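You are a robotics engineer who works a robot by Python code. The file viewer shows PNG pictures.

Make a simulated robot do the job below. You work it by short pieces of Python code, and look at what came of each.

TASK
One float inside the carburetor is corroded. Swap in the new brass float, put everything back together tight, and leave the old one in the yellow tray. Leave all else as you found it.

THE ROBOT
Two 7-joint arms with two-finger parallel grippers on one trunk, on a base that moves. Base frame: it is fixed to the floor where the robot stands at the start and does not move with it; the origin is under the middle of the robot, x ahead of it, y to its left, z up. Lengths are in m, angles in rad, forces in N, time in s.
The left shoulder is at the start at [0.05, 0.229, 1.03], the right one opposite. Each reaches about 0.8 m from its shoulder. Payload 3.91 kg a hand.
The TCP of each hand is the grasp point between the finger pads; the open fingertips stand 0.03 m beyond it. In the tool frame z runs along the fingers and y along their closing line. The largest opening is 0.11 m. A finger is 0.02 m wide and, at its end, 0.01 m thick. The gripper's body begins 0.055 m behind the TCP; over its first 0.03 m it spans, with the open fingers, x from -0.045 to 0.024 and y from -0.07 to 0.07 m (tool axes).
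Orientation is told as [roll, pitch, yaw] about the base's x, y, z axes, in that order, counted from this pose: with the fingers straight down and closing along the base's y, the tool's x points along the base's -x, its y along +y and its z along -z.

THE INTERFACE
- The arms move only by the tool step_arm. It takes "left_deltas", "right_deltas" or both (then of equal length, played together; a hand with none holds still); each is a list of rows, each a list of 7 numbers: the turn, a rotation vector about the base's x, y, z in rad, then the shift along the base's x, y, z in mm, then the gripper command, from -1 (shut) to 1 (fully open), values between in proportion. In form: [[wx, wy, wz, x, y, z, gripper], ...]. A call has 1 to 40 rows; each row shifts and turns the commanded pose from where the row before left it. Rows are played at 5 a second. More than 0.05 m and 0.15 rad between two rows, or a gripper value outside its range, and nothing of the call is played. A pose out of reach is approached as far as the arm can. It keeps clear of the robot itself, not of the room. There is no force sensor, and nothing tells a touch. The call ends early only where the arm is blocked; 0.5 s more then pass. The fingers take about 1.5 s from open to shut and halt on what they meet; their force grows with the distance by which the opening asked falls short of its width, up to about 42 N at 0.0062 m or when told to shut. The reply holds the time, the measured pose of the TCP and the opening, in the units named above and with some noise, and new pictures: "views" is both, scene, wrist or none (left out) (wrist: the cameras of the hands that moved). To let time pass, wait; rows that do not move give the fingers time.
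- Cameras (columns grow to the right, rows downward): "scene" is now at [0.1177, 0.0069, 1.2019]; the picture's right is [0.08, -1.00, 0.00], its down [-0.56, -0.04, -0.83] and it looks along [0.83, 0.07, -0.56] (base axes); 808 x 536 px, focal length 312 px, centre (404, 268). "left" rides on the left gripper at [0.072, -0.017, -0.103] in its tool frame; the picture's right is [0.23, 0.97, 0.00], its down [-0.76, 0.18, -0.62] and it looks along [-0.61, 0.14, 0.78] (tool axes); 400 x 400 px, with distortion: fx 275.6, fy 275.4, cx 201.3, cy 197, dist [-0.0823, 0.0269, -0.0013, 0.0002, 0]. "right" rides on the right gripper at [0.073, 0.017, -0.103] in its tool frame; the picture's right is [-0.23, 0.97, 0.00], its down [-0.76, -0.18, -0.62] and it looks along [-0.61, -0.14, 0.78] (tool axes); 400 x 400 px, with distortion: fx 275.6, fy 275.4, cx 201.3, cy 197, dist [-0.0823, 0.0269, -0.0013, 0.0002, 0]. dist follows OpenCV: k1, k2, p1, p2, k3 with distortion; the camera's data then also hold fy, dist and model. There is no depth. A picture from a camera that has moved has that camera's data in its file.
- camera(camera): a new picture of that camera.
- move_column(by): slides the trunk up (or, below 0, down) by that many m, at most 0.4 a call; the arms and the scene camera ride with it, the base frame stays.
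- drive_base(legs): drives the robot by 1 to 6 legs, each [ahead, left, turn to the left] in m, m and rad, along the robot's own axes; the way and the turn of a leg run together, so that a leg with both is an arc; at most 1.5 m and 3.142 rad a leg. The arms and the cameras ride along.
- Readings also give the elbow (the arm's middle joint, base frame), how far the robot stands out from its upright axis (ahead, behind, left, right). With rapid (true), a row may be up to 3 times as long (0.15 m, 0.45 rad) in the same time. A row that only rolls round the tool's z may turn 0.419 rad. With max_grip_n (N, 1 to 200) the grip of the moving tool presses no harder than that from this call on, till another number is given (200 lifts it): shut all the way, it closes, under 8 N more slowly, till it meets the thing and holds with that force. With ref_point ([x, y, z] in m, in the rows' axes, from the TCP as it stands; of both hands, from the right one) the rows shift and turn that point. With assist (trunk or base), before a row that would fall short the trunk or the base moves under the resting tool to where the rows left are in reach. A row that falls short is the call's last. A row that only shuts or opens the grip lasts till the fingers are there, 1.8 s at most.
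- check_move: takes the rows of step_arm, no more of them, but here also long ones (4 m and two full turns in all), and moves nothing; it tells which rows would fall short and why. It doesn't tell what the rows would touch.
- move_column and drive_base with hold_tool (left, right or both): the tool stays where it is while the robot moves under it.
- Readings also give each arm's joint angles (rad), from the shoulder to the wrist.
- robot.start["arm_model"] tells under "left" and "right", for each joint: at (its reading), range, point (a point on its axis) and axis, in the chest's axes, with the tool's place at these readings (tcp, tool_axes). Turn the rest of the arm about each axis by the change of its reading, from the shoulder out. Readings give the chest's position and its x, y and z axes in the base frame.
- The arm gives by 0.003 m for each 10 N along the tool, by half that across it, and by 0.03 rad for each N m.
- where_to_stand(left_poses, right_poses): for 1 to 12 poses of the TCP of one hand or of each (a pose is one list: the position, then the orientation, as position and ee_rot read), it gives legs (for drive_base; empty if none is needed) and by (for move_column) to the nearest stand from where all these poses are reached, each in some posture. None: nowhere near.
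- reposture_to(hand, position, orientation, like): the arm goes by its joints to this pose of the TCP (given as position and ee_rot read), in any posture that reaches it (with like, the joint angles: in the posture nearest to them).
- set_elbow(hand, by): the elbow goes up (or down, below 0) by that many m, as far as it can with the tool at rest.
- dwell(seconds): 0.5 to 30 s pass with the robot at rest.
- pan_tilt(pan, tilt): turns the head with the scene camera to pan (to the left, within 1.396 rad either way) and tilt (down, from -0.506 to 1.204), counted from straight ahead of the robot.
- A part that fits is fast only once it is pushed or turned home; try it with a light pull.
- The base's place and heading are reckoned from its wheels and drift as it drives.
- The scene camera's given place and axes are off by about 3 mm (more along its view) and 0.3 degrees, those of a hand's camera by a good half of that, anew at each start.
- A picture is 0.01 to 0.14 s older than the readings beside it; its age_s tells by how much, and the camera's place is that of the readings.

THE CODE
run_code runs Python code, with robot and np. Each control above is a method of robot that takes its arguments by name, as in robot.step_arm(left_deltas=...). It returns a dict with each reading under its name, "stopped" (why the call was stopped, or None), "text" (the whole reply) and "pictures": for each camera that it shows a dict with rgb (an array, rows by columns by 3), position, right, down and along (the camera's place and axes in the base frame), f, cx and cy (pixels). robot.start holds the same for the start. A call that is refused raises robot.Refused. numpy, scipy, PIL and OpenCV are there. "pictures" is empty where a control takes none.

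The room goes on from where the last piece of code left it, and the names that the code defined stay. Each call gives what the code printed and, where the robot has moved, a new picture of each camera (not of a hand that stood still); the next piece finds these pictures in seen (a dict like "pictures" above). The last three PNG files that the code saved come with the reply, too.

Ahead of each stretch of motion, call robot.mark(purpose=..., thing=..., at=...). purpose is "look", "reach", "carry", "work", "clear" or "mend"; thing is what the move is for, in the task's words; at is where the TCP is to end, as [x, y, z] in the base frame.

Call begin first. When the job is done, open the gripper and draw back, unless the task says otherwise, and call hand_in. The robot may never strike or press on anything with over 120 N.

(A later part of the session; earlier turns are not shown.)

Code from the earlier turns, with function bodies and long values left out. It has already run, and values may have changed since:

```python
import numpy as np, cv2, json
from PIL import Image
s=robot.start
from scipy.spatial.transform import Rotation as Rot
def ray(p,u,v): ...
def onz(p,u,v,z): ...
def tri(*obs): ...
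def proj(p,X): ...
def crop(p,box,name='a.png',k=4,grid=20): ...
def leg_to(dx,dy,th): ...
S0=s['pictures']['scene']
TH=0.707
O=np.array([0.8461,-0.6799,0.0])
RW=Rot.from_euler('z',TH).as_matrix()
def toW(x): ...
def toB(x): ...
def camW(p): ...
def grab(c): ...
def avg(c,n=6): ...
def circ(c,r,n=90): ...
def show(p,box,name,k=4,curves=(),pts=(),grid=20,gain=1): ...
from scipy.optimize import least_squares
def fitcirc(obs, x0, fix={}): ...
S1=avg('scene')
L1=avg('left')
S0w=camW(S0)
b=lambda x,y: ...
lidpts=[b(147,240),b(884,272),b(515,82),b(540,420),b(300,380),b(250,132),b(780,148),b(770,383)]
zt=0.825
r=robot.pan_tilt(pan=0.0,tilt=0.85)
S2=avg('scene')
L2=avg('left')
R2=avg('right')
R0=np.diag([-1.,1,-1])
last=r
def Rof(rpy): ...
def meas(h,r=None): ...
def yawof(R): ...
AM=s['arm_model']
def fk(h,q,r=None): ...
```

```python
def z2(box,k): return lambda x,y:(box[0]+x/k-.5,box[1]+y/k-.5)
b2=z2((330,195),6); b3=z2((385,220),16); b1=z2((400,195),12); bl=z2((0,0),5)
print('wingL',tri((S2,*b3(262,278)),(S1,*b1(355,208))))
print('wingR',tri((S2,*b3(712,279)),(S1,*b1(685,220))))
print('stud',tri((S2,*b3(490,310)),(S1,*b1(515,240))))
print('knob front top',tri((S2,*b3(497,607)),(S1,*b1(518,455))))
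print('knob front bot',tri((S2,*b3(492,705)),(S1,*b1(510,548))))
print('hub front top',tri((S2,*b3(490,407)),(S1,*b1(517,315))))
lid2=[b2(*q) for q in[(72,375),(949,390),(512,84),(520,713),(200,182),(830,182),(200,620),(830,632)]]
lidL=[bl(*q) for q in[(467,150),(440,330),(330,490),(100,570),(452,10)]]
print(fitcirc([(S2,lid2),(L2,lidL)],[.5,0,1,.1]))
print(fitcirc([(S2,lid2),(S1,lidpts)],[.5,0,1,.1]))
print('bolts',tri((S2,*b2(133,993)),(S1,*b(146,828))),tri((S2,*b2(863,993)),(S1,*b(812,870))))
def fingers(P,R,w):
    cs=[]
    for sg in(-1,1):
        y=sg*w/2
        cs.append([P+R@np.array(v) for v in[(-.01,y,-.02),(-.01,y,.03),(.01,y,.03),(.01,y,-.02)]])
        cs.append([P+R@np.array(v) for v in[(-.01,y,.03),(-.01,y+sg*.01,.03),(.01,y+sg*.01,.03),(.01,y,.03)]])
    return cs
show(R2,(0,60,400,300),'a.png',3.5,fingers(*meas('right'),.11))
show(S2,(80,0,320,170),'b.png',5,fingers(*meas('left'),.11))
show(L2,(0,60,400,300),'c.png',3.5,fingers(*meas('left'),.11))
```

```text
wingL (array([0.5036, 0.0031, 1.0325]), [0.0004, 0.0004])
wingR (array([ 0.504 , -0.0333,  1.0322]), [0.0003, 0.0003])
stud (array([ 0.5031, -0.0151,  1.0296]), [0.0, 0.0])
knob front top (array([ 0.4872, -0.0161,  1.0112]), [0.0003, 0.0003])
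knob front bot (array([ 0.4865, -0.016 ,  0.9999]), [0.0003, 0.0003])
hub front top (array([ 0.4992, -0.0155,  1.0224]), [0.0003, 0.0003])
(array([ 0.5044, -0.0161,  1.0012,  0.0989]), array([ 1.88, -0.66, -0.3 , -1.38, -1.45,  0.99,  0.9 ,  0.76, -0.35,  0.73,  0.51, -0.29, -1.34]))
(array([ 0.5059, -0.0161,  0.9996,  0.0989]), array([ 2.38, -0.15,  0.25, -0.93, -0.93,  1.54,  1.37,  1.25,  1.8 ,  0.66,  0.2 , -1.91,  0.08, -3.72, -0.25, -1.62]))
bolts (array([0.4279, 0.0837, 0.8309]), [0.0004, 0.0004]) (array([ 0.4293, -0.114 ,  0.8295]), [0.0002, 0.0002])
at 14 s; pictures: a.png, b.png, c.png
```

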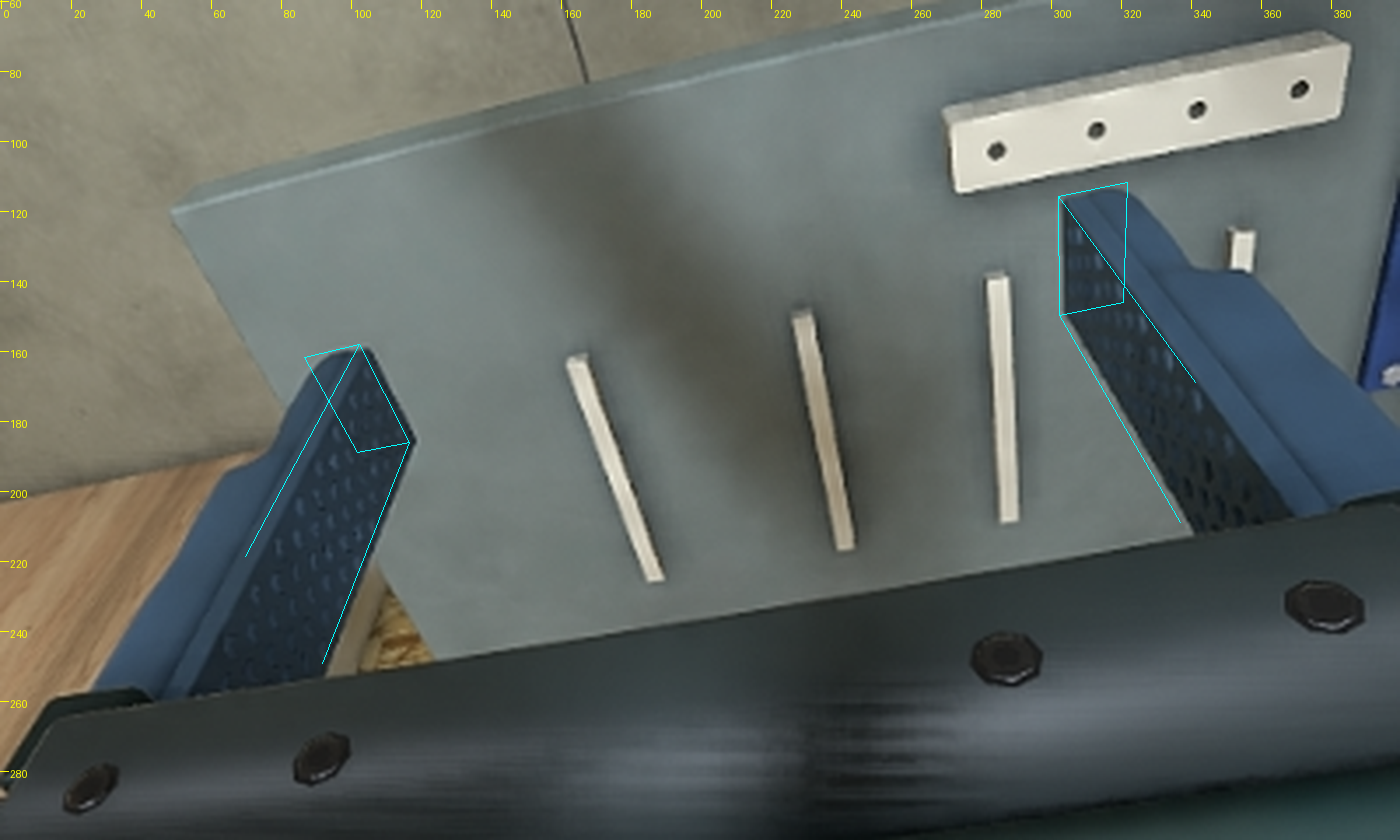

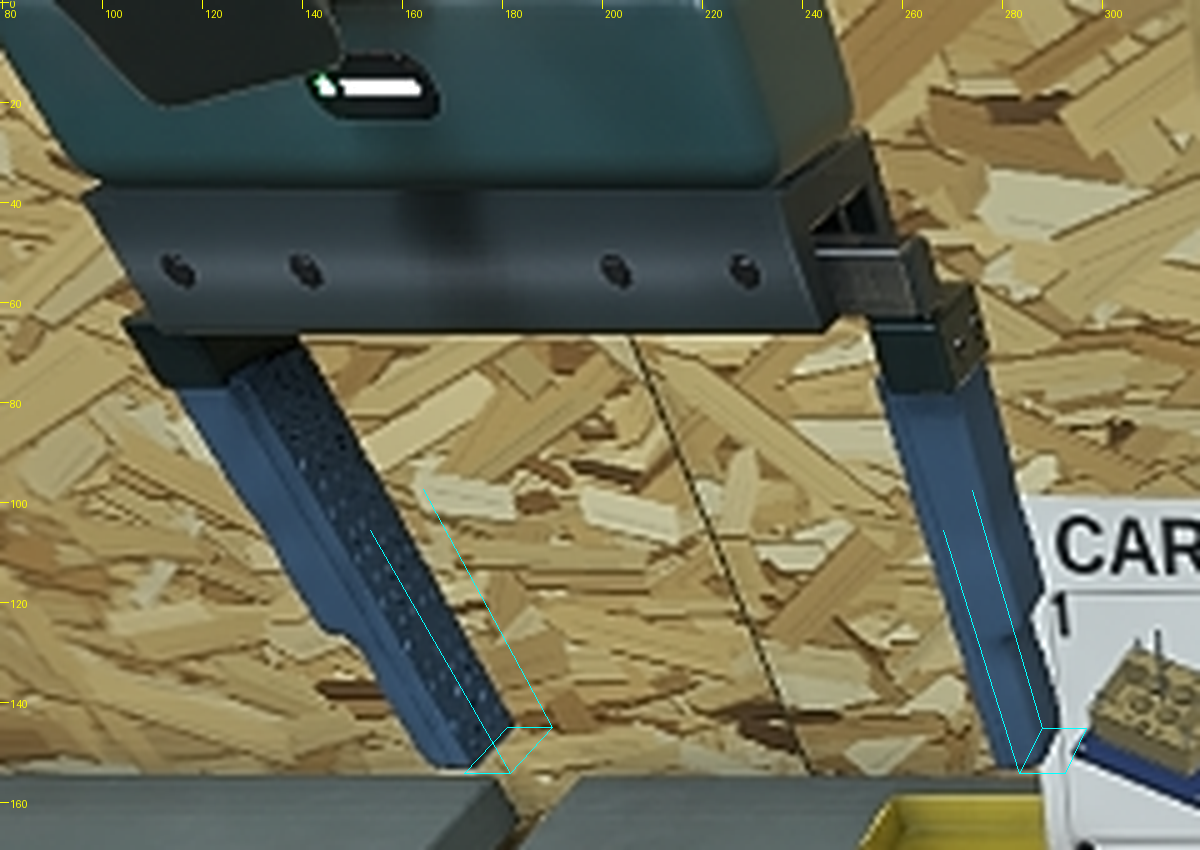

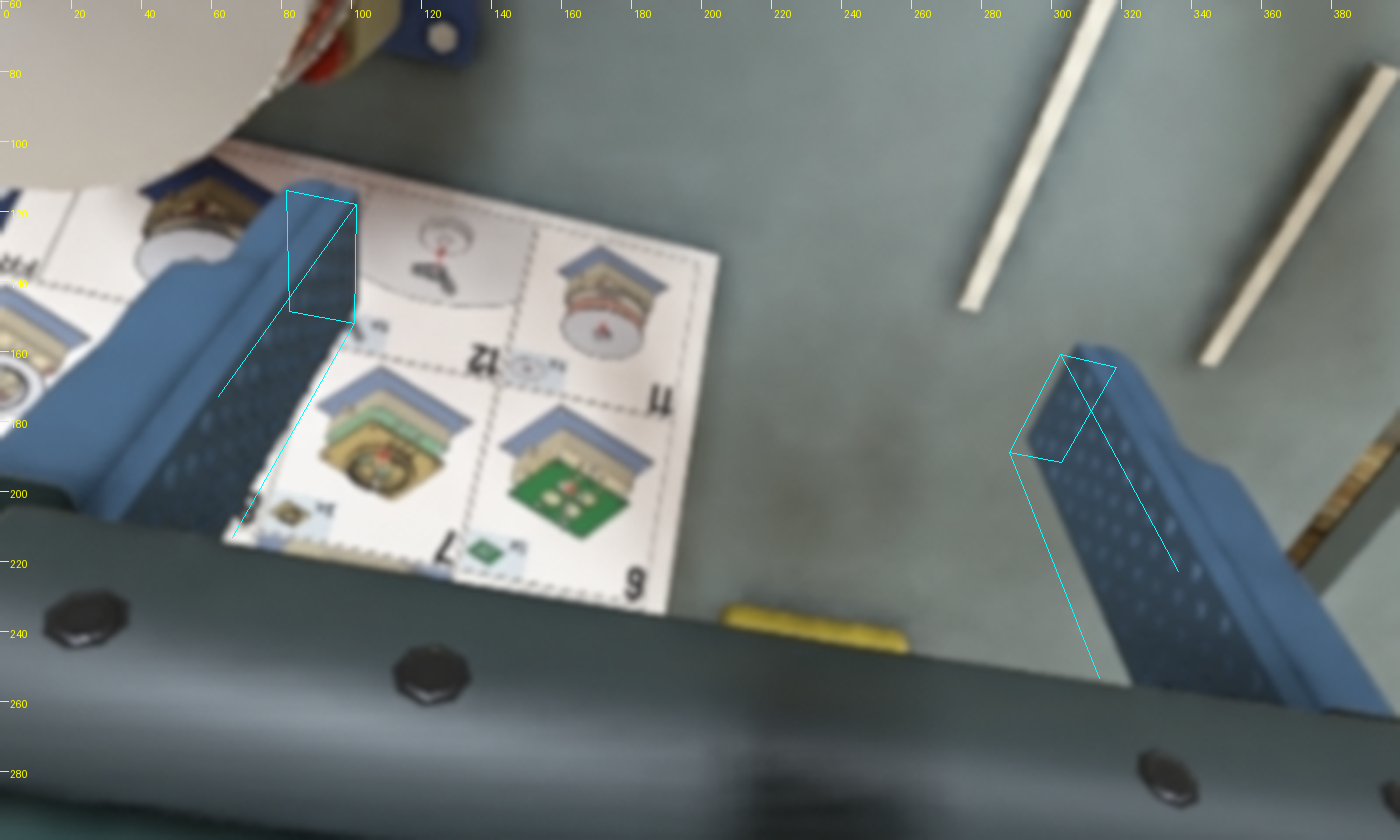

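```python
CMD={}
def sync(h,yaw=None):
    P,R=meas(h); e=Rot.from_matrix(R@R0).as_euler('xyz')
    if yaw is not None: e[2]+=2*np.pi*np.round((yaw-e[2])/(2*np.pi))
    CMD[h]=np.array([*P,*e,last[h+'_width']])
for h in('left','right'):
    sync(h); CMD[h][3:5]=0; CMD[h][6]=.11
def plan(h,wps,smooth=True,start=None):
    cur=(CMD[h] if start is None else start).copy(); seq=[cur.copy()]
    for w in wps:
        t=cur.copy()
        if 'p' in w: t[:3]=w['p']
        if 'd' in w: t[:3]+=np.array(w['d'])
        for i,k in enumerate(('x','y','z','roll','pitch','yaw','w')):
            if k in w: t[i]=w[k]
        dist=np.linalg.norm(t[:3]-cur[:3]); ang=np.linalg.norm(t[3:6]-cur[3:6])
        n=w.get('n') or int(max(1,np.ceil(dist/w.get('v',.04)-1e-6),np.ceil(ang/w.get('a',.145)-1e-6)))
        for i in range(1,n+1):
            q=cur+(t-cur)*i/n
            if w.get('jump'): q[6]=t[6]
            seq.append(q)
        cur=t
    seq=np.array(seq)
    if smooth and len(seq)>2:
        pad=np.vstack([seq[:1],seq[:1],seq,seq[-1:],seq[-1:]])
        sm=.25*pad[:-2]+.5*pad[1:-1]+.25*pad[2:]
        sm[:,6]=pad[1:-1,6]
        seq=sm
    return seq
def torows(seq):
    rows=[]
    for a,b_ in zip(seq[:-1],seq[1:]):
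        dR=Rot.from_euler('xyz',b_[3:6])*Rot.from_euler('xyz',a[3:6]).inv()
        rows.append([*(RW@dR.as_rotvec()).tolist(),*(RW@(b_[:3]-a[:3])*1000).tolist(),float(np.clip(b_[6]/.055-1,-1,1))])
    return rows
def rep(h):
    P,R=meas(h); c=CMD[h]; Rc=Rof(c[3:6])
    er=Rot.from_matrix(R@Rc.T).as_rotvec()
    print(f"{h} t={last['clock']} P={P} err_mm={np.round((P-c[:3])*1000,1)} yaw={c[5]:.3f} rerr={np.round(er,3)} w={last[h+'_width']} j7={last[h+'_joint angles'][6]}", ('STOP '+str(last['stopped'])) if last['stopped'] else '')
def run(seqs,quiet=False,**kw):
    global last
    n=max(len(q) for q in seqs.values())
    seqs={h:np.vstack([q]+[q[-1:]]*(n-len(q))) for h,q in seqs.items()}
    rows={h:torows(q) for h,q in seqs.items()}
    for i in range(0,n-1,40):
        last=robot.step_arm(**{h+'_deltas':rw[i:i+40] for h,rw in rows.items()},views='none',**kw)
        for h in seqs: CMD[h]=seqs[h][min(i+40,n-1)].copy()
        if last['stopped'] or 'short' in last['text']:
            print(last['text']); raise RuntimeError('stopped')
    if not quiet:
        for h in seqs: rep(h)
def go(h,*wps,smooth=True,quiet=False,**kw): run({h:plan(h,wps,smooth)},quiet,**kw)
def grip(h,w,**kw):
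    t=CMD[h].copy(); t[6]=w; run({h:np.array([CMD[h],t])},**kw)
def chk(h,*wps):
    cur=CMD[h]; q=plan(h,[dict(w,v=.1,a=.4) for w in wps],False); print(robot.check_move(**{h+'_deltas':torows(q)})['text'])
def mark(p,t,at): robot.mark(purpose=p,thing=t,at=[round(float(v),4) for v in toB(at)])
pi=np.pi
C=np.array([0.504,-0.019])
chk('right',dict(p=[*C,1.09],yaw=-1.5*pi))
mark('reach','wing nut',[*C,1.045])
go('right',dict(p=[*C,1.095],yaw=-1.5*pi,w=.045))
print(last['text'])
R3=avg('right');S3=avg('scene')
show(R3,(120,40,300,220),'a.png',6,fingers(*meas('right'),last['right_width']),grid=10)
```

```text
right hand would fall short: row 10, 11, 12 (row 10: joint 1, 2 at its end (1 is at the shoulder); short by 0.008 m and 0.07 rad; another posture of the arm reaches the last pose; with assist the robot looks for a place from which the rows are in reach)
clock: 19.9
left_position: [1.129, -0.1953, 1.1682]
left_ee_rot: [0.0, -0.001, 0.71]
left_width: 0.11
left_joint angles: [1.801, 0.705, -1.241, 1.71, 1.836, -2.011, 1.096]
left_elbow: [0.8704, -0.1154, 1.2238]
right_position: [1.2656, -0.4435, 1.1007]
right_ee_rot: [-0.007, -0.001, -3.113]
right_width: 0.0565
right_joint angles: [-1.161, 2.557, 1.541, 1.955, -1.183, 1.62, 2.058]
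right_elbow: [1.399, -0.7172, 1.2685]
right hand out of reach, approached as far as the arm can: row 28 (row 28: joint 1, 2 at its end (1 is at the shoulder); short by 0.004 m and 0.035 rad)
right joints allow a turn about the tool's z of: [0.873, -5.061]
trunk travel left (down, up): [-0.38, 0.123]
robot x, y, heading: [0.9191, -0.6164, 0.716]
stands out: [0.477, 0.295, 0.485, 0.44]
chest position: [0.9219, -0.6184, 1.1602]
chest axes: [[0.7584, 0.6518, -0.0001], [-0.6518, 0.7584, 0.0002], [0.0002, 0.0, 1.0]]
head pan, tilt: [0.002, 0.85]
Traceback (most recent call last):
  File "code10", line 63, in <module>
    go('right',dict(p=[*C,1.095],yaw=-1.5*pi,w=.045))
    ~~^^^^^^^^^^^^^^^^^^^^^^^^^^^^^^^^^^^^^^^^^^^^^^^
  File "code10", line 53, in go
    def go(h,*wps,smooth=True,quiet=False,**kw): run({h:plan(h,wps,smooth)},quiet,**kw)
                                                 ~~~^^^^^^^^^^^^^^^^^^^^^^^^^^^^^^^^^^^
  File "code10", line 50, in run
    print(last['text']); raise RuntimeError('stopped')
                         ^^^^^^^^^^^^^^^^^^^^^^^^^^^^^
RuntimeError: stopped
at 20 s; pictures: scene, right
```

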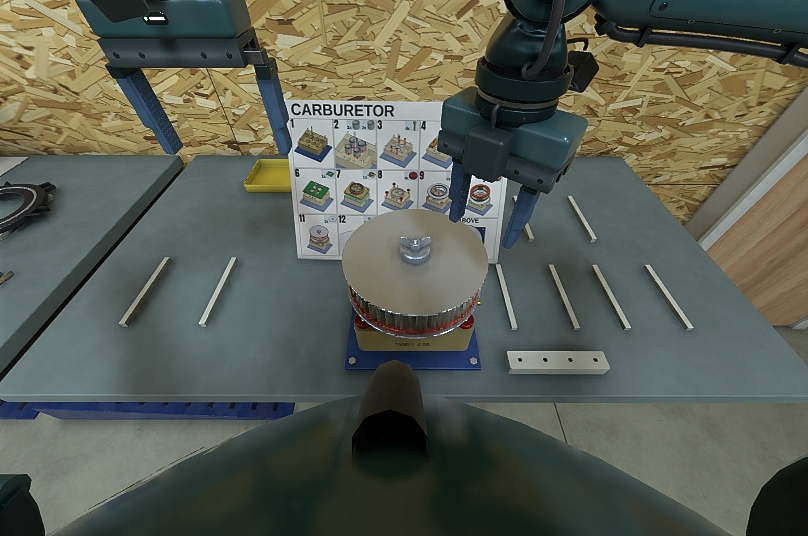

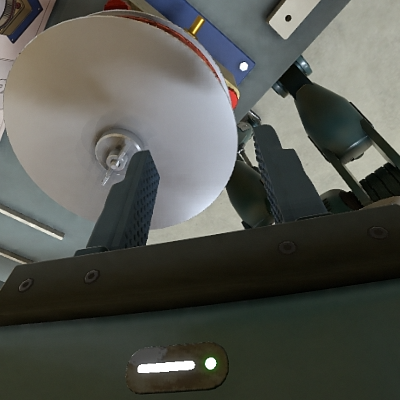

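```python
sync('right',yaw=-3.8); print(CMD['right'])
R3=avg('right');S3=avg('scene')
def ik(h,P,R,q0,elz=None,r=None,wq=0.002):
    rg=np.array(AM[h]['range'])
    def res(q):
        p,Rq,pts=fk(h,q,r)
        o=[*(p-P)*10,*Rot.from_matrix(Rq@R.T).as_rotvec(),*(wq*(q-q0))]
        if elz is not None: o.append((pts[3][2]-elz)*.3)
        return o
    o=least_squares(res,np.clip(q0,rg[:,0]+1e-3,rg[:,1]-1e-3),bounds=(rg[:,0],rg[:,1]))
    p,Rq,pts=fk(h,o.x,r); return o.x,np.linalg.norm(p-P)+np.linalg.norm(Rot.from_matrix(Rq@R.T).as_rotvec())*.1,pts[3]
qn=np.array(last['right_joint angles'])
for P in([.504,-.019,1.10],[.504,-.019,1.04],[.58,.055,.95],[.43,.055,.95],[.43,-.09,.95],[.56,-.445,.87],[.42,-.25,.86],[.72,-.353,.9]):
  for ez in(1.25,1.15):
    q,e,el=ik('right',np.array(P),Rof([0,0,-1.5*pi]),np.array([1.9,.6,-1.5,1.9,-1.2,1.6,2.5]),ez)
    print(P,np.round(q,2),round(e,4),el)
```

```text
[ 0.4725 -0.0928  1.1007 -0.007  -0.001  -3.82    0.0565]
[0.504, -0.019, 1.1] [ 1.87  0.32 -1.51  1.69 -1.27  1.68  2.97] 0.0 [ 0.4353 -0.309   1.2501]
[0.504, -0.019, 1.1] [ 1.71  0.3  -1.32  1.69 -1.4   1.84  3.  ] 0.0011 [ 0.4471 -0.3023  1.2066]
[0.504, -0.019, 1.04] [ 1.88  0.33 -1.71  1.76 -1.28  1.49  2.97] 0.0 [ 0.4348 -0.3109  1.25  ]
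[0.504, -0.019, 1.04] [ 1.68  0.33 -1.47  1.75 -1.44  1.68  3.  ] 0.0013 [ 0.4464 -0.312   1.1936]
[0.58, 0.055, 0.95] [ 1.9  -0.08 -2.13  1.25 -1.03  1.16  2.69] 0.0 [ 0.4427 -0.189   1.2496]
[0.58, 0.055, 0.95] [ 1.54  0.03 -1.59  1.25 -1.59  1.54  2.79] 0.0 [ 0.4585 -0.2199  1.1501]
[0.43, 0.055, 0.95] [ 2.28 -0.18 -2.25  1.83 -0.83  0.77  3.  ] 0.0004 [ 0.3864 -0.1592  1.3462]
[0.43, 0.055, 0.95] [ 2.27 -0.18 -2.25  1.83 -0.84  0.78  3.  ] 0.0008 [ 0.3876 -0.1604  1.345 ]
[0.43, -0.09, 0.95] [ 2.29  0.27 -2.39  2.18 -1.16  0.77  3.  ] 0.0008 [ 0.3848 -0.3015  1.3489]
[0.43, -0.09, 0.95] [ 2.27  0.29 -2.37  2.18 -1.17  0.8   3.  ] 0.0016 [ 0.3871 -0.3069  1.3438]
[0.56, -0.445, 0.87] [ 2.01  1.03 -2.57  1.5  -1.26  1.    1.83] 0.0 [ 0.3077 -0.4919  1.2167]
[0.56, -0.445, 0.87] [ 1.54  1.19 -1.84  1.5  -1.56  1.27  1.88] 0.0 [ 0.281 -0.512  1.15 ]
[0.42, -0.25, 0.86] [ 2.04  0.92 -2.57  2.27 -1.76  0.93  2.84] 0.0 [ 0.3312 -0.4717  1.2326]
[0.42, -0.25, 0.86] [ 1.56  1.14 -1.99  2.27 -1.86  1.25  2.75] 0.0 [ 0.2954 -0.5047  1.1499]
[0.72, -0.353, 0.9] [ 1.73  0.41 -2.57  0.68 -0.69  1.18  1.58] 0.0002 [ 0.4365 -0.3431  1.1906]
[0.72, -0.353, 0.9] [ 1.56  0.53 -1.9   0.68 -1.31  1.35  1.7 ] 0.0 [ 0.4258 -0.3704  1.1498]
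at 20 s; pictures: none, as the robot has not moved
```

```python
qt,e,el=ik('right',np.array([.46,-.09,1.16]),Rof([0,0,-1.5*pi+.35]),np.array([1.9,.6,-1.5,1.9,-1.2,1.6,2.5]),1.28)
print(qn,qt,e,el)
for t in np.linspace(0,1,11):
    p,Rq,pts=fk('right',qn+(qt-qn)*t); print(round(t,1),p,Rq[:,2],pts[3])
show(R3,(80,115,160,195),'a.png',12,grid=5)
show(S3,(430,150,560,260),'b.png',8,fingers(*meas('right'),last['right_width']),grid=10)
show(R3,(100,100,320,240),'c.png',6,fingers(*meas('right'),last['right_width']),grid=10,gain=1.5)
```

```text
[-1.161  2.557  1.541  1.955 -1.183  1.62   2.058] [ 2.0136  0.5484 -1.4488  1.8832 -1.0937  1.7756  2.6319] 1.4728707914220898e-07 [ 0.396  -0.3753  1.28  ]
0.0 [ 0.4721 -0.0941  1.1007] [ 0.0033  0.0042 -1.    ] [ 0.3962 -0.385   1.2669]
0.1 [ 0.5015 -0.2002  1.1371] [ 0.1009 -0.1083 -0.989 ] [ 0.3269 -0.4366  1.3099]
0.2 [ 0.4958 -0.2982  1.1668] [ 0.1384 -0.1115 -0.9841] [ 0.2519 -0.4806  1.3138]
0.3 [ 0.4726 -0.369   1.1705] [ 0.1605 -0.0081 -0.987 ] [ 0.1911 -0.5142  1.2812]
0.4 [ 0.4559 -0.4001  1.1499] [ 0.1801  0.169  -0.969 ] [ 0.161  -0.5349  1.2248]
0.5 [ 0.4586 -0.3879  1.123 ] [ 0.1734  0.3646 -0.9149] [ 0.1693 -0.5412  1.1641]
0.6 [ 0.4756 -0.3386  1.1094] [ 0.1128  0.5162 -0.8489] [ 0.2123 -0.5327  1.12  ]
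0.7 [ 0.4904 -0.2663  1.1162] [ 0.0068  0.5705 -0.8213] [ 0.276  -0.5098  1.1086]
0.8 [ 0.49   -0.1894  1.1349] [-0.0886  0.4968 -0.8633] [ 0.3404 -0.4742  1.1362]
0.9 [ 0.4754 -0.1261  1.1514] [-0.1016  0.296  -0.9498] [ 0.3853 -0.4284  1.1981]
1.0 [ 0.46 -0.09  1.16] [-0. -0. -1.] [ 0.396  -0.3753  1.28  ]
at 20 s; pictures: a.png, b.png, c.png
```

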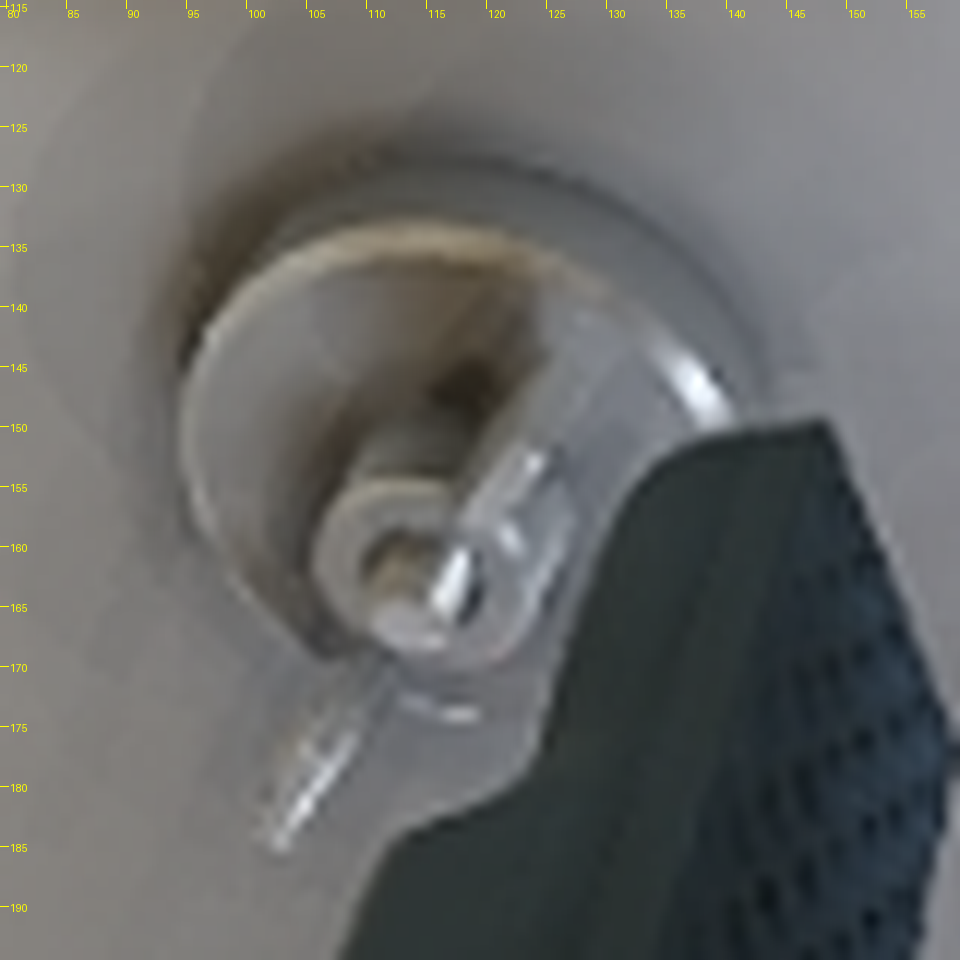

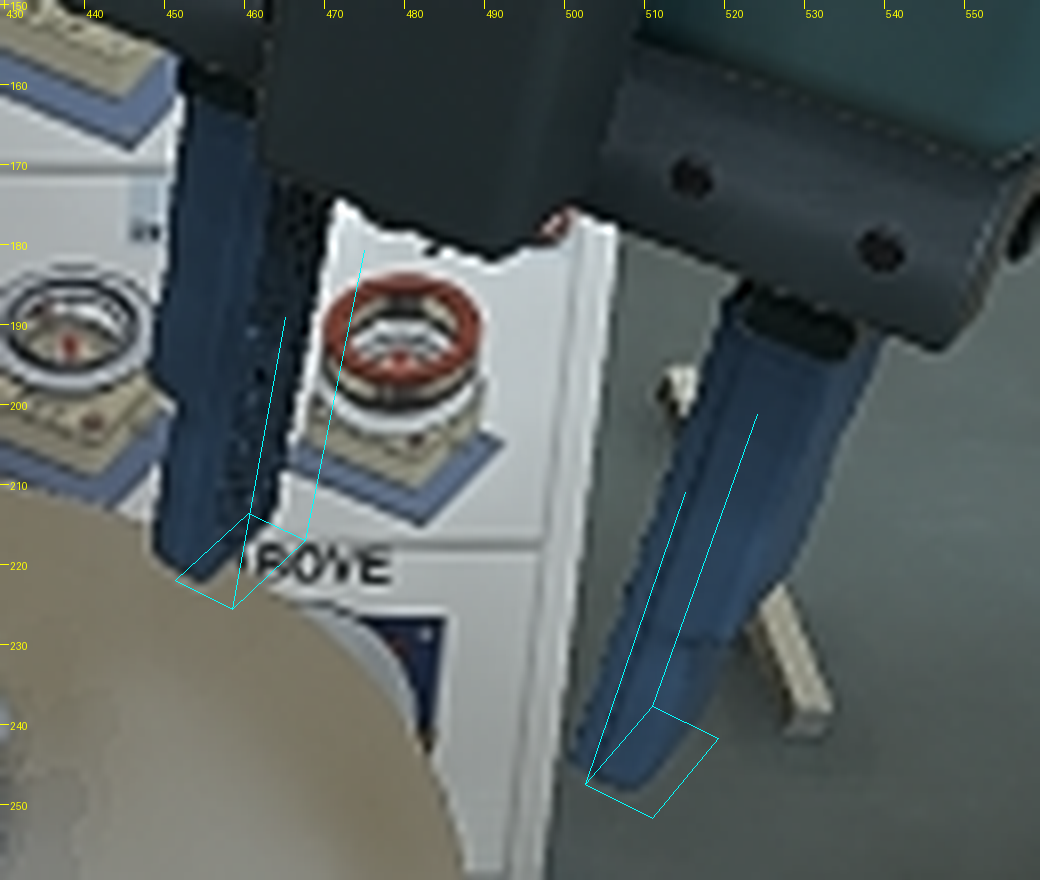

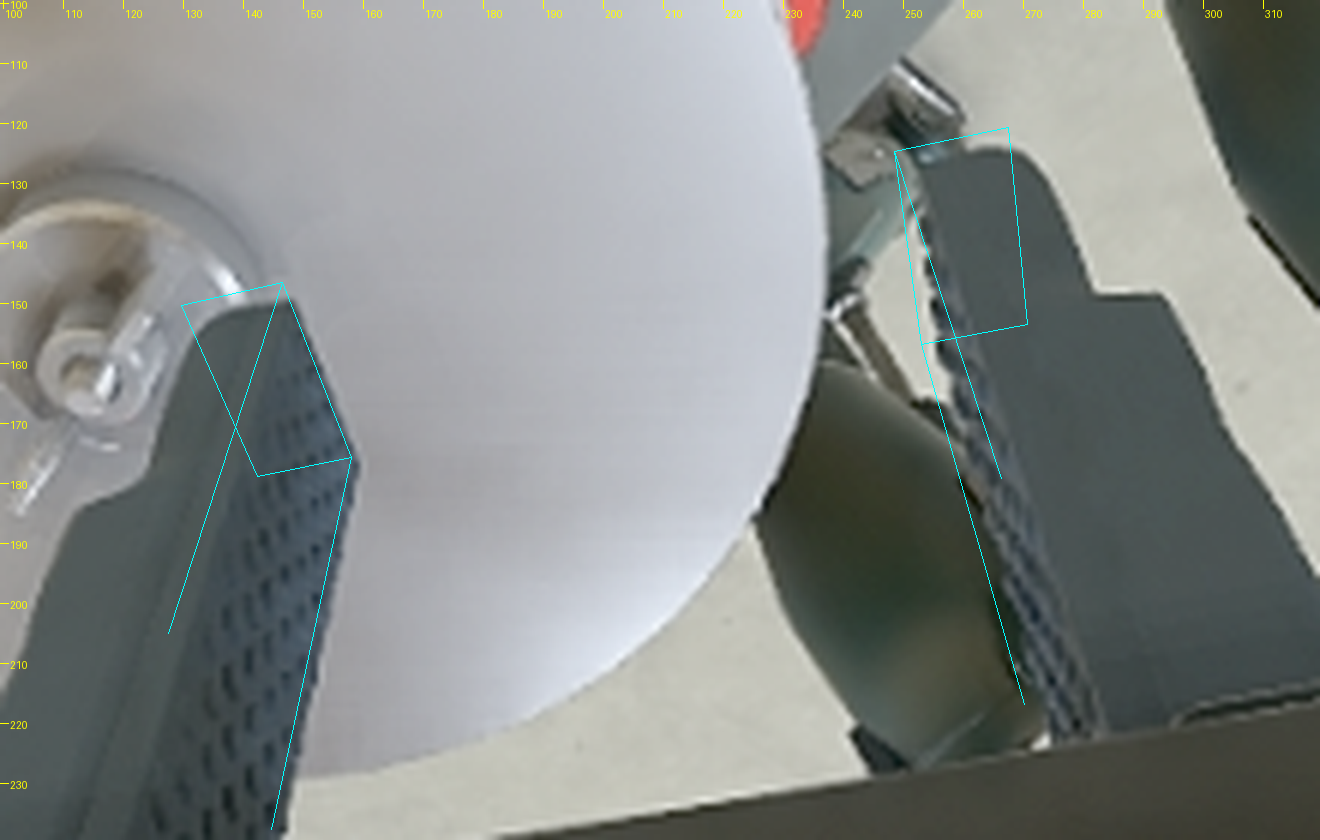

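```python
def repost(h,P,rpy,q):
    global last
    RB=RW@Rof(rpy); e=Rot.from_matrix(RB@R0).as_euler('xyz')
    last=robot.reposture_to(hand=h,position=toB(P).tolist(),orientation=e.tolist(),like=[float(v) for v in q])
    CMD[h][:3]=P; CMD[h][3:6]=rpy; rep(h)
Pt=np.array([.502,-.022,1.105]); rp=[0,0,-1.5*pi+.25]
qt,e,el=ik('right',Pt,Rof(rp),qt,1.26); print(qt,e,el)
for t in np.linspace(0,1,11):
    p,Rq,pts=fk('right',qn+(qt-qn)*t); print(round(t,1),p,p+.03*Rq[:,2])
mark('mend','wing nut',Pt)
try:
    repost('right',Pt,rp,qt); print(last['text'])
except robot.Refused as ex: print('refused',ex)
```

```text
[ 1.9087  0.33   -1.54    1.7005 -1.2347  1.6658  2.7152] 1.2468820801954205e-07 [ 0.4311 -0.3121  1.26  ]
0.0 [ 0.4721 -0.0941  1.1007] [ 0.4722 -0.0939  1.0707]
0.1 [ 0.5094 -0.2083  1.1342] [ 0.5125 -0.211   1.1045]
0.2 [ 0.5073 -0.3155  1.1582] [ 0.5116 -0.3178  1.1286]
0.3 [ 0.4867 -0.392   1.1512] [ 0.4917 -0.3908  1.1217]
0.4 [ 0.4753 -0.4213  1.1168] [ 0.4809 -0.4142  1.0882]
0.5 [ 0.4871 -0.398   1.0779] [ 0.4923 -0.3848  1.0515]
0.6 [ 0.514  -0.3299  1.0583] [ 0.5168 -0.3121  1.0343]
0.7 [ 0.5347 -0.2354  1.0651] [ 0.5336 -0.2163  1.042 ]
0.8 [ 0.5339 -0.1385  1.0855] [ 0.5295 -0.1222  1.0606]
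0.9 [ 0.516  -0.0621  1.1006] [ 0.5116 -0.0526  1.0725]
1.0 [ 0.502 -0.022  1.105] [ 0.502 -0.022  1.075]
refused it found no way there; nothing moved
at 20 s; pictures: scene
```

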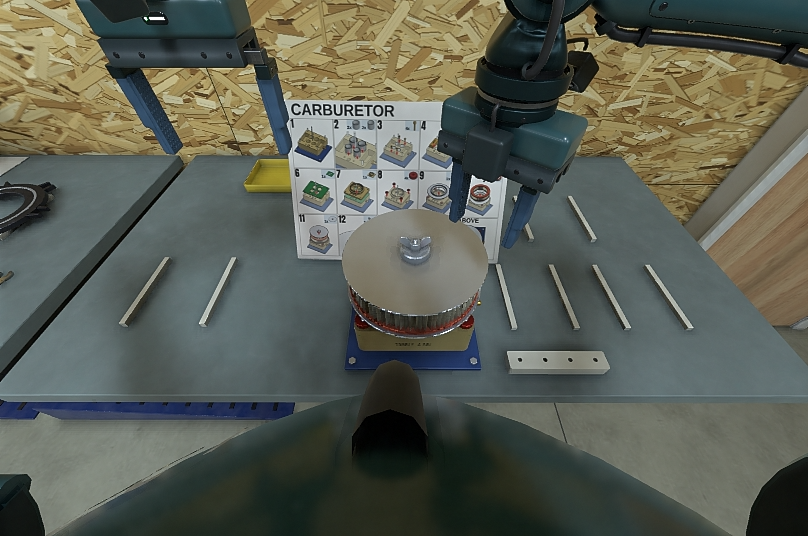

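```python
P0=fk('right',qn)[0]
def dev(qt):
    P1=fk('right',qt)[0]; ps=np.array([fk('right',qn+(qt-qn)*t)[0] for t in np.linspace(0,1,21)])
    d=P1-P0; t=np.clip((ps-P0)@d/(d@d),0,1)
    return np.linalg.norm(ps-(P0+t[:,None]*d),axis=1).max(), min(P0[2],P1[2])-ps[:,2].min()
cands=[]
for y in(-.15,-.2,-.25,-.3,-.35):
    Pt=np.array([.47,y,1.14]); q,e,el=ik('right',Pt,Rof(rp),qt,1.25); d=dev(q); print(y,q,round(e,4),d); cands.append((Pt,q,d))
for Pt,q,d in cands:
    if d[0]<.19 and d[1]<.045:
        mark('mend','wing nut',Pt)
        try:
            repost('right',Pt,rp,q); print(last['text']); break
        except robot.Refused as ex: print('refused',ex)
```

```text
-0.15 [ 1.938   0.7346 -1.4291  1.9612 -1.1608  1.8141  2.6207] 0.0 (np.float64(0.2565655739416266), np.float64(0.0016533912239160564))
-0.2 [ 2.0055  0.8888 -1.509   1.9926 -1.1479  1.8134  2.4883] 0.0 (np.float64(0.21187881782173368), np.float64(0.0))
-0.25 [ 2.1095  1.0278 -1.6341  1.9961 -1.1465  1.8136  2.3355] 0.0 (np.float64(0.1748755813884142), np.float64(0.0))
-0.3 [ 2.2622  1.1418 -1.8167  1.9718 -1.157   1.8148  2.1694] 0.0 (np.float64(0.14609103485388855), np.float64(0.0))
-0.35 [ 2.465   1.223  -2.0563  1.9202 -1.178   1.8169  1.9972] 0.0 (np.float64(0.12394748164749489), np.float64(0.002244297614653723))
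right t=26.4 P=[ 0.4711 -0.249   1.1407] err_mm=[1.1 1.  0.7] yaw=-4.462 rerr=[ 0.003 -0.002  0.   ] w=0.0565 j7=2.346 
clock: 26.4
left_position: [1.1289, -0.1954, 1.168]
left_ee_rot: [0.0, -0.001, 0.71]
left_width: 0.11
left_joint angles: [1.801, 0.707, -1.246, 1.714, 1.834, -2.005, 1.096]
left_elbow: [0.8717, -0.1153, 1.2252]
right_position: [1.366, -0.5632, 1.1407]
right_ee_rot: [-0.003, -0.002, 2.528]
right_width: 0.0565
right_joint angles: [2.061, 1.031, -1.583, 2.002, -1.162, 1.829, 2.346]
right_elbow: [1.3948, -0.8537, 1.2426]
trunk travel left (down, up): [-0.38, 0.123]
robot x, y, heading: [0.9191, -0.6164, 0.716]
stands out: [0.477, 0.295, 0.485, 0.546]
chest position: [0.9228, -0.6174, 1.163]
chest axes: [[0.7584, 0.6518, 0.0], [-0.6518, 0.7584, 0.0], [0.0, 0.0, 1.0]]
head pan, tilt: [0.002, 0.85]
at 26 s; pictures: scene, right
```

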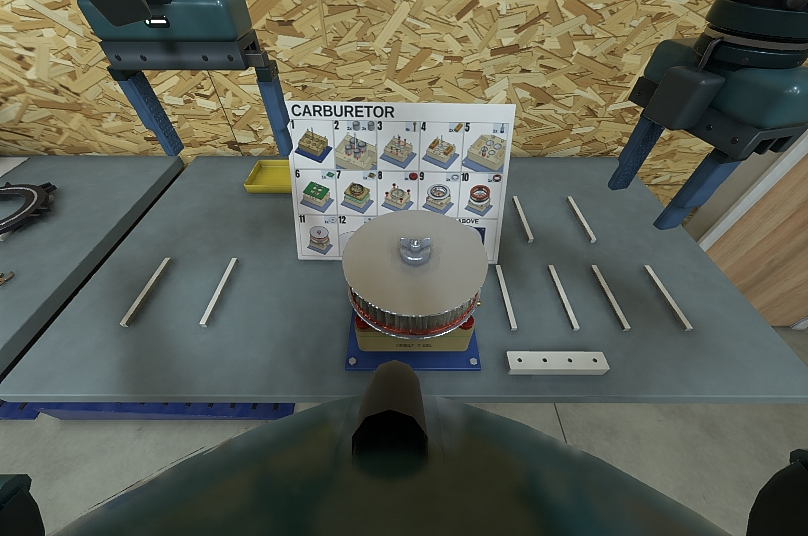

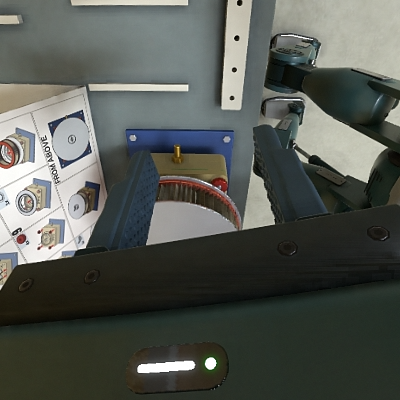

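```python
ps=[grab('right') for _ in range(8)]
print(np.array([p['position'] for p in ps]).std(0),np.array([p['along'] for p in ps]).std(0))
R4=avg('right');S4=avg('scene'); r4=last
print('stud',tri((S2,*b3(490,300)),(R3,113.7,166.3)),onz(R3,113.7,166.3,1.03))
print('hub top',onz(R3,114.2,161.8,1.022))
def safe(h,*wps,**kw):
    q=plan(h,[{k:v for k,v in dict(w,v=.05,a=.3).items() if k!='n'} for w in wps],False)
    rows=torows(q)
    if len(rows)>40:
        rows=torows(plan(h,[{k:v for k,v in dict(w,v=.15,a=.6).items() if k!='n'} for w in wps],False))
    t=robot.check_move(**{h+'_deltas':rows})['text']
    if 'every row is in reach' not in t: raise RuntimeError(t)
    go(h,*wps,**kw)
C=np.array([0.504,-0.019])
mark('reach','wing nut',[*C,1.045])
safe('right',dict(p=[C[0],-.05,1.10],w=.045),dict(p=[*C,1.075],w=.035,v=.02))
print(last['text'])
R5=avg('right');S5=avg('scene'); r5=last
show(R5,(130,60,280,200),'a.png',7,fingers(*meas('right'),last['right_width']),grid=10,gain=1.3)
show(S5,(370,170,470,280),'b.png',9,fingers(*meas('right'),last['right_width']),grid=10)
```

```text
[0. 0. 0.] [0. 0. 0.]
stud (array([ 0.5044, -0.0175,  1.0264]), [0.0033, 0.0033]) [ 0.5032 -0.0238  1.03  ]
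hub top [ 0.5041 -0.0219  1.022 ]
right t=28.7 P=[ 0.5057 -0.0181  1.0751] err_mm=[1.7 0.9 0.1] yaw=-4.462 rerr=[-0.     0.002 -0.002] w=0.0346 j7=2.707 
clock: 28.7
left_position: [1.1289, -0.1954, 1.1683]
left_ee_rot: [0.0, -0.001, 0.71]
left_width: 0.11
left_joint angles: [1.805, 0.705, -1.244, 1.709, 1.838, -2.011, 1.094]
left_elbow: [0.8726, -0.1133, 1.2256]
right_position: [1.2423, -0.3652, 1.0751]
right_ee_rot: [0.002, 0.0, 2.526]
right_width: 0.0346
right_joint angles: [1.922, 0.323, -1.649, 1.721, -1.236, 1.559, 2.707]
right_elbow: [1.3764, -0.6363, 1.2593]
right joints allow a turn about the tool's z of: [0.873, -5.76]
trunk travel left (down, up): [-0.38, 0.123]
robot x, y, heading: [0.9191, -0.6164, 0.716]
stands out: [0.477, 0.295, 0.485, 0.363]
chest position: [0.9232, -0.6176, 1.1599]
chest axes: [[0.7584, 0.6518, 0.0], [-0.6518, 0.7584, 0.0001], [0.0, -0.0001, 1.0]]
head pan, tilt: [0.002, 0.85]
at 29 s; pictures: scene, right, a.png, b.png
```

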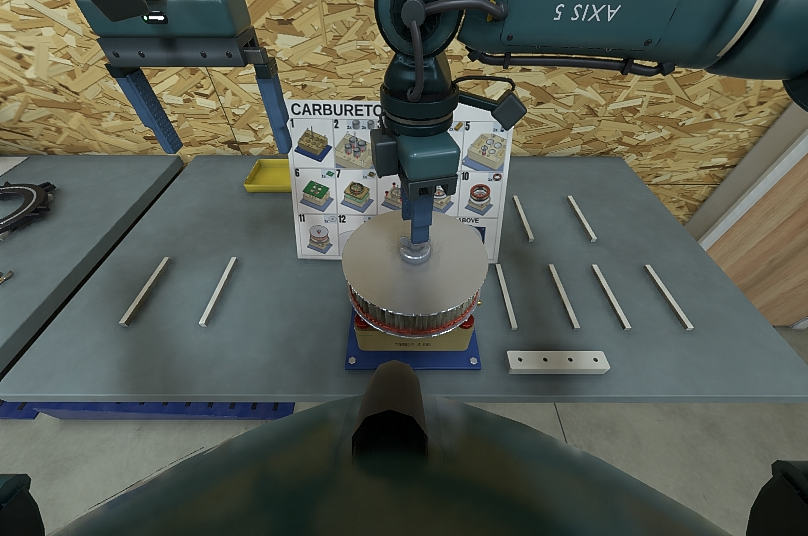

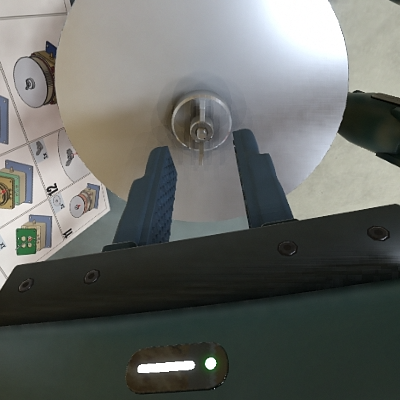

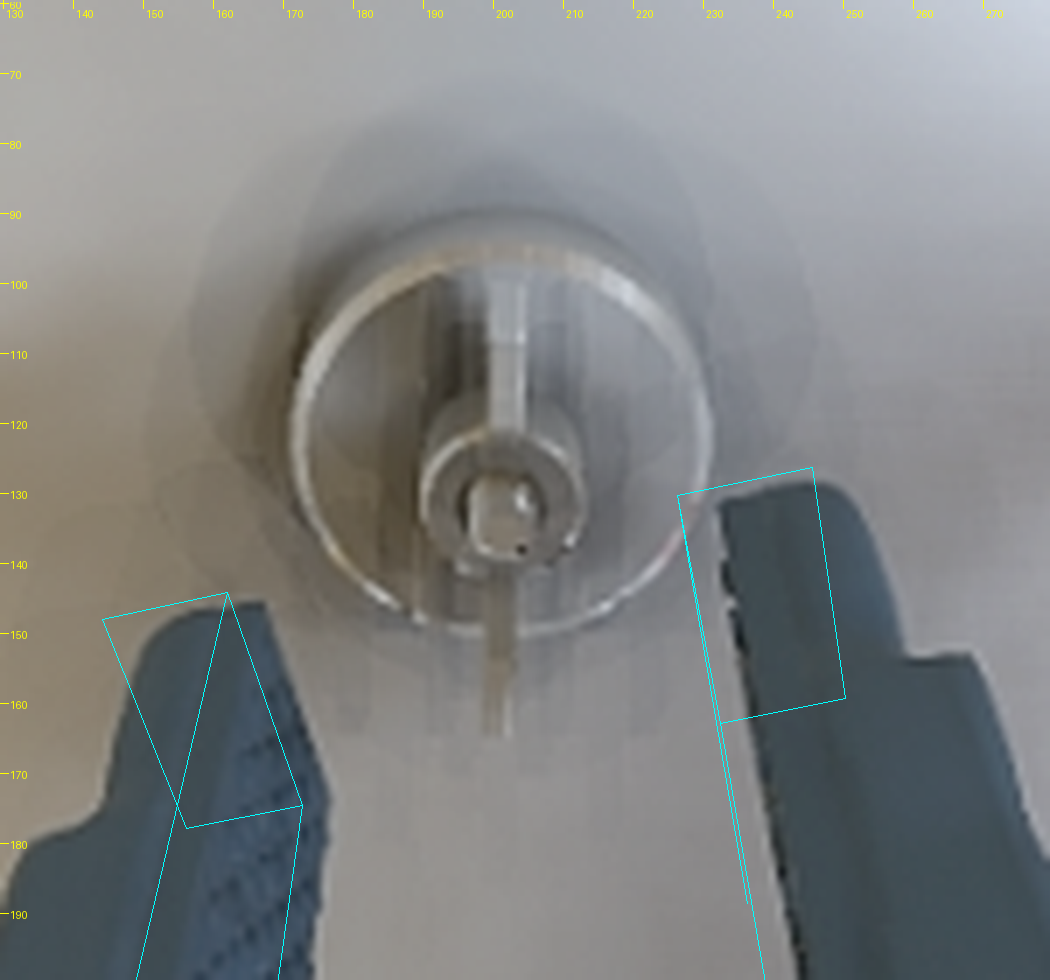

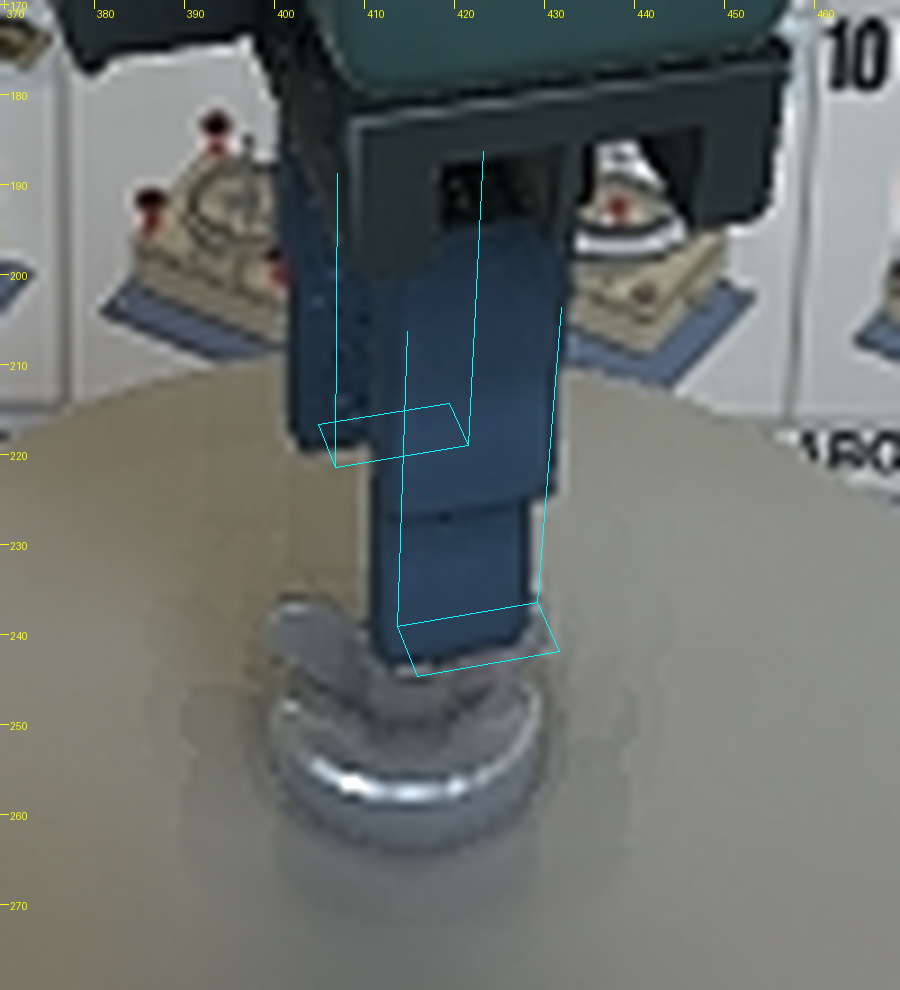

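```python
def camT(p): return np.array(p['position']),np.array([p['right'],p['down'],p['along']]).T
for p,rr in[(camW(s['pictures']['right']),s),(R2,r),(R4,r4),(R5,r5)]:
    P,R=meas('right',rr); c,Rc=camT(p)
    print(R.T@(c-P),(R.T@Rc).T.ravel())
for p,rr in[(camW(s['pictures']['left']),s),(L2,r),(grab('left'),r5)]:
    P,R=meas('left',rr); c,Rc=camT(p)
    print(R.T@(c-P),(R.T@Rc).T.ravel())
rr=robot.camera(camera='right');print(rr['text'],rr['taken'])
print(r4['right_position'],r5['right_position'])
```

```text
[ 0.073   0.0155 -0.1044] [-0.2271  0.9738  0.0003 -0.7612 -0.1774 -0.6237 -0.6073 -0.1418  0.7817]
[ 0.0741  0.017  -0.1039] [-0.2253  0.9742 -0.0014 -0.7614 -0.1771 -0.6236 -0.6078 -0.1393  0.7818]
[ 0.0729  0.0178 -0.1026] [-0.2287  0.9735 -0.002  -0.761  -0.1801 -0.6233 -0.6072 -0.1411  0.782 ]
[ 0.0723  0.0183 -0.1015] [-0.2261  0.9741 -0.0026 -0.7617 -0.1785 -0.6229 -0.6071 -0.1389  0.7824]
[ 0.0724 -0.0173 -0.1039] [ 0.2288  0.9735 -0.0003 -0.7626  0.179  -0.6215 -0.605   0.1424  0.7834]
[ 0.0741 -0.0182 -0.1019] [ 0.2283  0.9737 -0.0002 -0.7618  0.1785 -0.6228 -0.6063  0.1424  0.7824]
[ 0.074  -0.0182 -0.1018] [ 0.228   0.9737 -0.0004 -0.7617  0.1781 -0.6229 -0.6065  0.1424  0.7823]
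taken 
[1.366, -0.5632, 1.1407] [1.2423, -0.3652, 1.0751]
at 29 s; pictures: none, as the robot has not moved
```

```python
def nominal(pairs,h):
    cs=[];Rs=[]
    for p,rr in pairs:
        P,R=meas(h,rr); c,Rc=camT(p); cs.append(R.T@(c-P)); Rs.append(R.T@Rc)
    return np.mean(cs,0),Rot.from_matrix(np.array(Rs)).mean().as_matrix()
NOM={'right':nominal([(camW(s['pictures']['right']),s),(R2,r),(R4,r4),(R5,r5)],'right'),'left':nominal([(camW(s['pictures']['left']),s),(L2,r)],'left')}
NOM['right']=(np.array([.073,.017,-.103]),NOM['right'][1]);NOM['left']=(np.array([.0725,-.017,-.103]),NOM['left'][1])
def mk(p,c,Rc):
    q=dict(p); q['position']=c; q['right'],q['down'],q['along']=Rc.T; return q
def calib(h,p,obs):
    c0,Rc0=NOM[h]
    def res(x):
        q=mk(p,c0+x[:3],Rot.from_rotvec(x[3:6]).as_matrix()@Rc0); o=[]
        for sx,sy,w,u,v in obs: o+=list((proj(q,[sx*(.01+x[6]),sy*(w+x[7])/2,.03])[0]-[u,v])/.5)
        return [*o,*(x[:3]/.0012),*(x[3:6]/.003),x[6]/.0005,x[7]/.0005]
    o=least_squares(res,np.zeros(8)); print(o.x,np.round(o.fun*.5,1)); x=o.x
    return c0+x[:3],Rot.from_rotvec(x[3:6]).as_matrix()@Rc0
MT={}
MT['right']=calib('right',R5,[(1,-1,.11,103.5,158.6),(-1,-1,.11,118.4,185.2),(1,1,.11,303.5,115.8),(-1,1,.11,303.5,149.5),(1,-1,.0565,148.3,149.2),(-1,-1,.0565,159.7,176.7),(1,1,.0565,252,127),(1,-1,.0346,167.4,145.5),(-1,-1,.0346,176.8,173.5),(1,1,.0346,231.9,131.2)])
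zl=z2((0,60),3.5)
MT['left']=calib('left',L2,[(1,-1,.11,*zl(357,190)),(-1,-1,.11,*zl(357,310)),(1,1,.11,*zl(1076,346)),(-1,1,.11,*zl(1026,437))])
def fixcam(h,p,rr=None):
    P,R=meas(h,rr); c,Rc=MT[h]; return mk(p,P+R@c,R@Rc)
def hand(h,n=4): return fixcam(h,avg(h,n))
R5c=fixcam('right',R5,r5); R4c=fixcam('right',R4,r4); R2c=fixcam('right',R2,r)
z5=z2((130,60),7)
knob=[z5(*q) for q in[(291,445),(713,440),(505,245),(500,636),(350,305),(655,305),(350,585),(650,583)]]
hub=[z5(*q) for q in[(420,498),(586,500),(445,443),(562,443),(445,555),(562,555)]]
lid5=[(57,60),(347.5,60),(170,222)]
for z in(1.008,1.011,1.014): print(fitcirc([(R5c,knob)],[.5,0,z,.02],{2:z})[0])
print(fitcirc([(R5c,hub)],[.5,0,1.022,.02],{2:1.022}))
print(tri((R5c,*z5(503,522)),(R3,113.7,166.3)), tri((R5c,*z5(503,498)),(R3,114.2,161.8)))
show(R5c,(0,0,400,260),'a.png',3.5,[circ([.505,-.021,1.0],.1)])
```

```text
[ 0.0014 -0.0006 -0.0012  0.0009  0.0001 -0.0002 -0.0003  0.0004] [ 0.5  0.1 -0.7  0.3  0.2  0.6  0.5 -0.5  0.1 -0.3 -0.2  0.5 -0.1 -0.1 -0.  -0.7  0.5  0.1 -0.7  0.   0.6 -0.3 -0.5  0.2  0.  -0.  -0.3  0.4]
[-0.0014 -0.0017  0.0019  0.0008 -0.0006  0.0028 -0.0004  0.0005] [ 0.4  0.3 -0.2 -0.6 -0.1 -0.5 -0.3  0.8 -0.6 -0.7  0.8  0.1 -0.1  0.5 -0.4  0.5]
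[ 0.5065 -0.019   1.008   0.0198]
[ 0.5065 -0.0203  1.011   0.0195]
[ 0.5065 -0.0216  1.014   0.0191]
(array([ 0.5064, -0.0207,  1.022 ,  0.0074]), array([-0.05, -0.09,  0.03,  0.05,  0.01,  0.06]))
(array([ 0.5048, -0.0231,  1.0299]), [0.0017, 0.0017]) (array([ 0.5052, -0.0211,  1.0215]), [0.0012, 0.0012])
at 29 s; pictures: a.png
```

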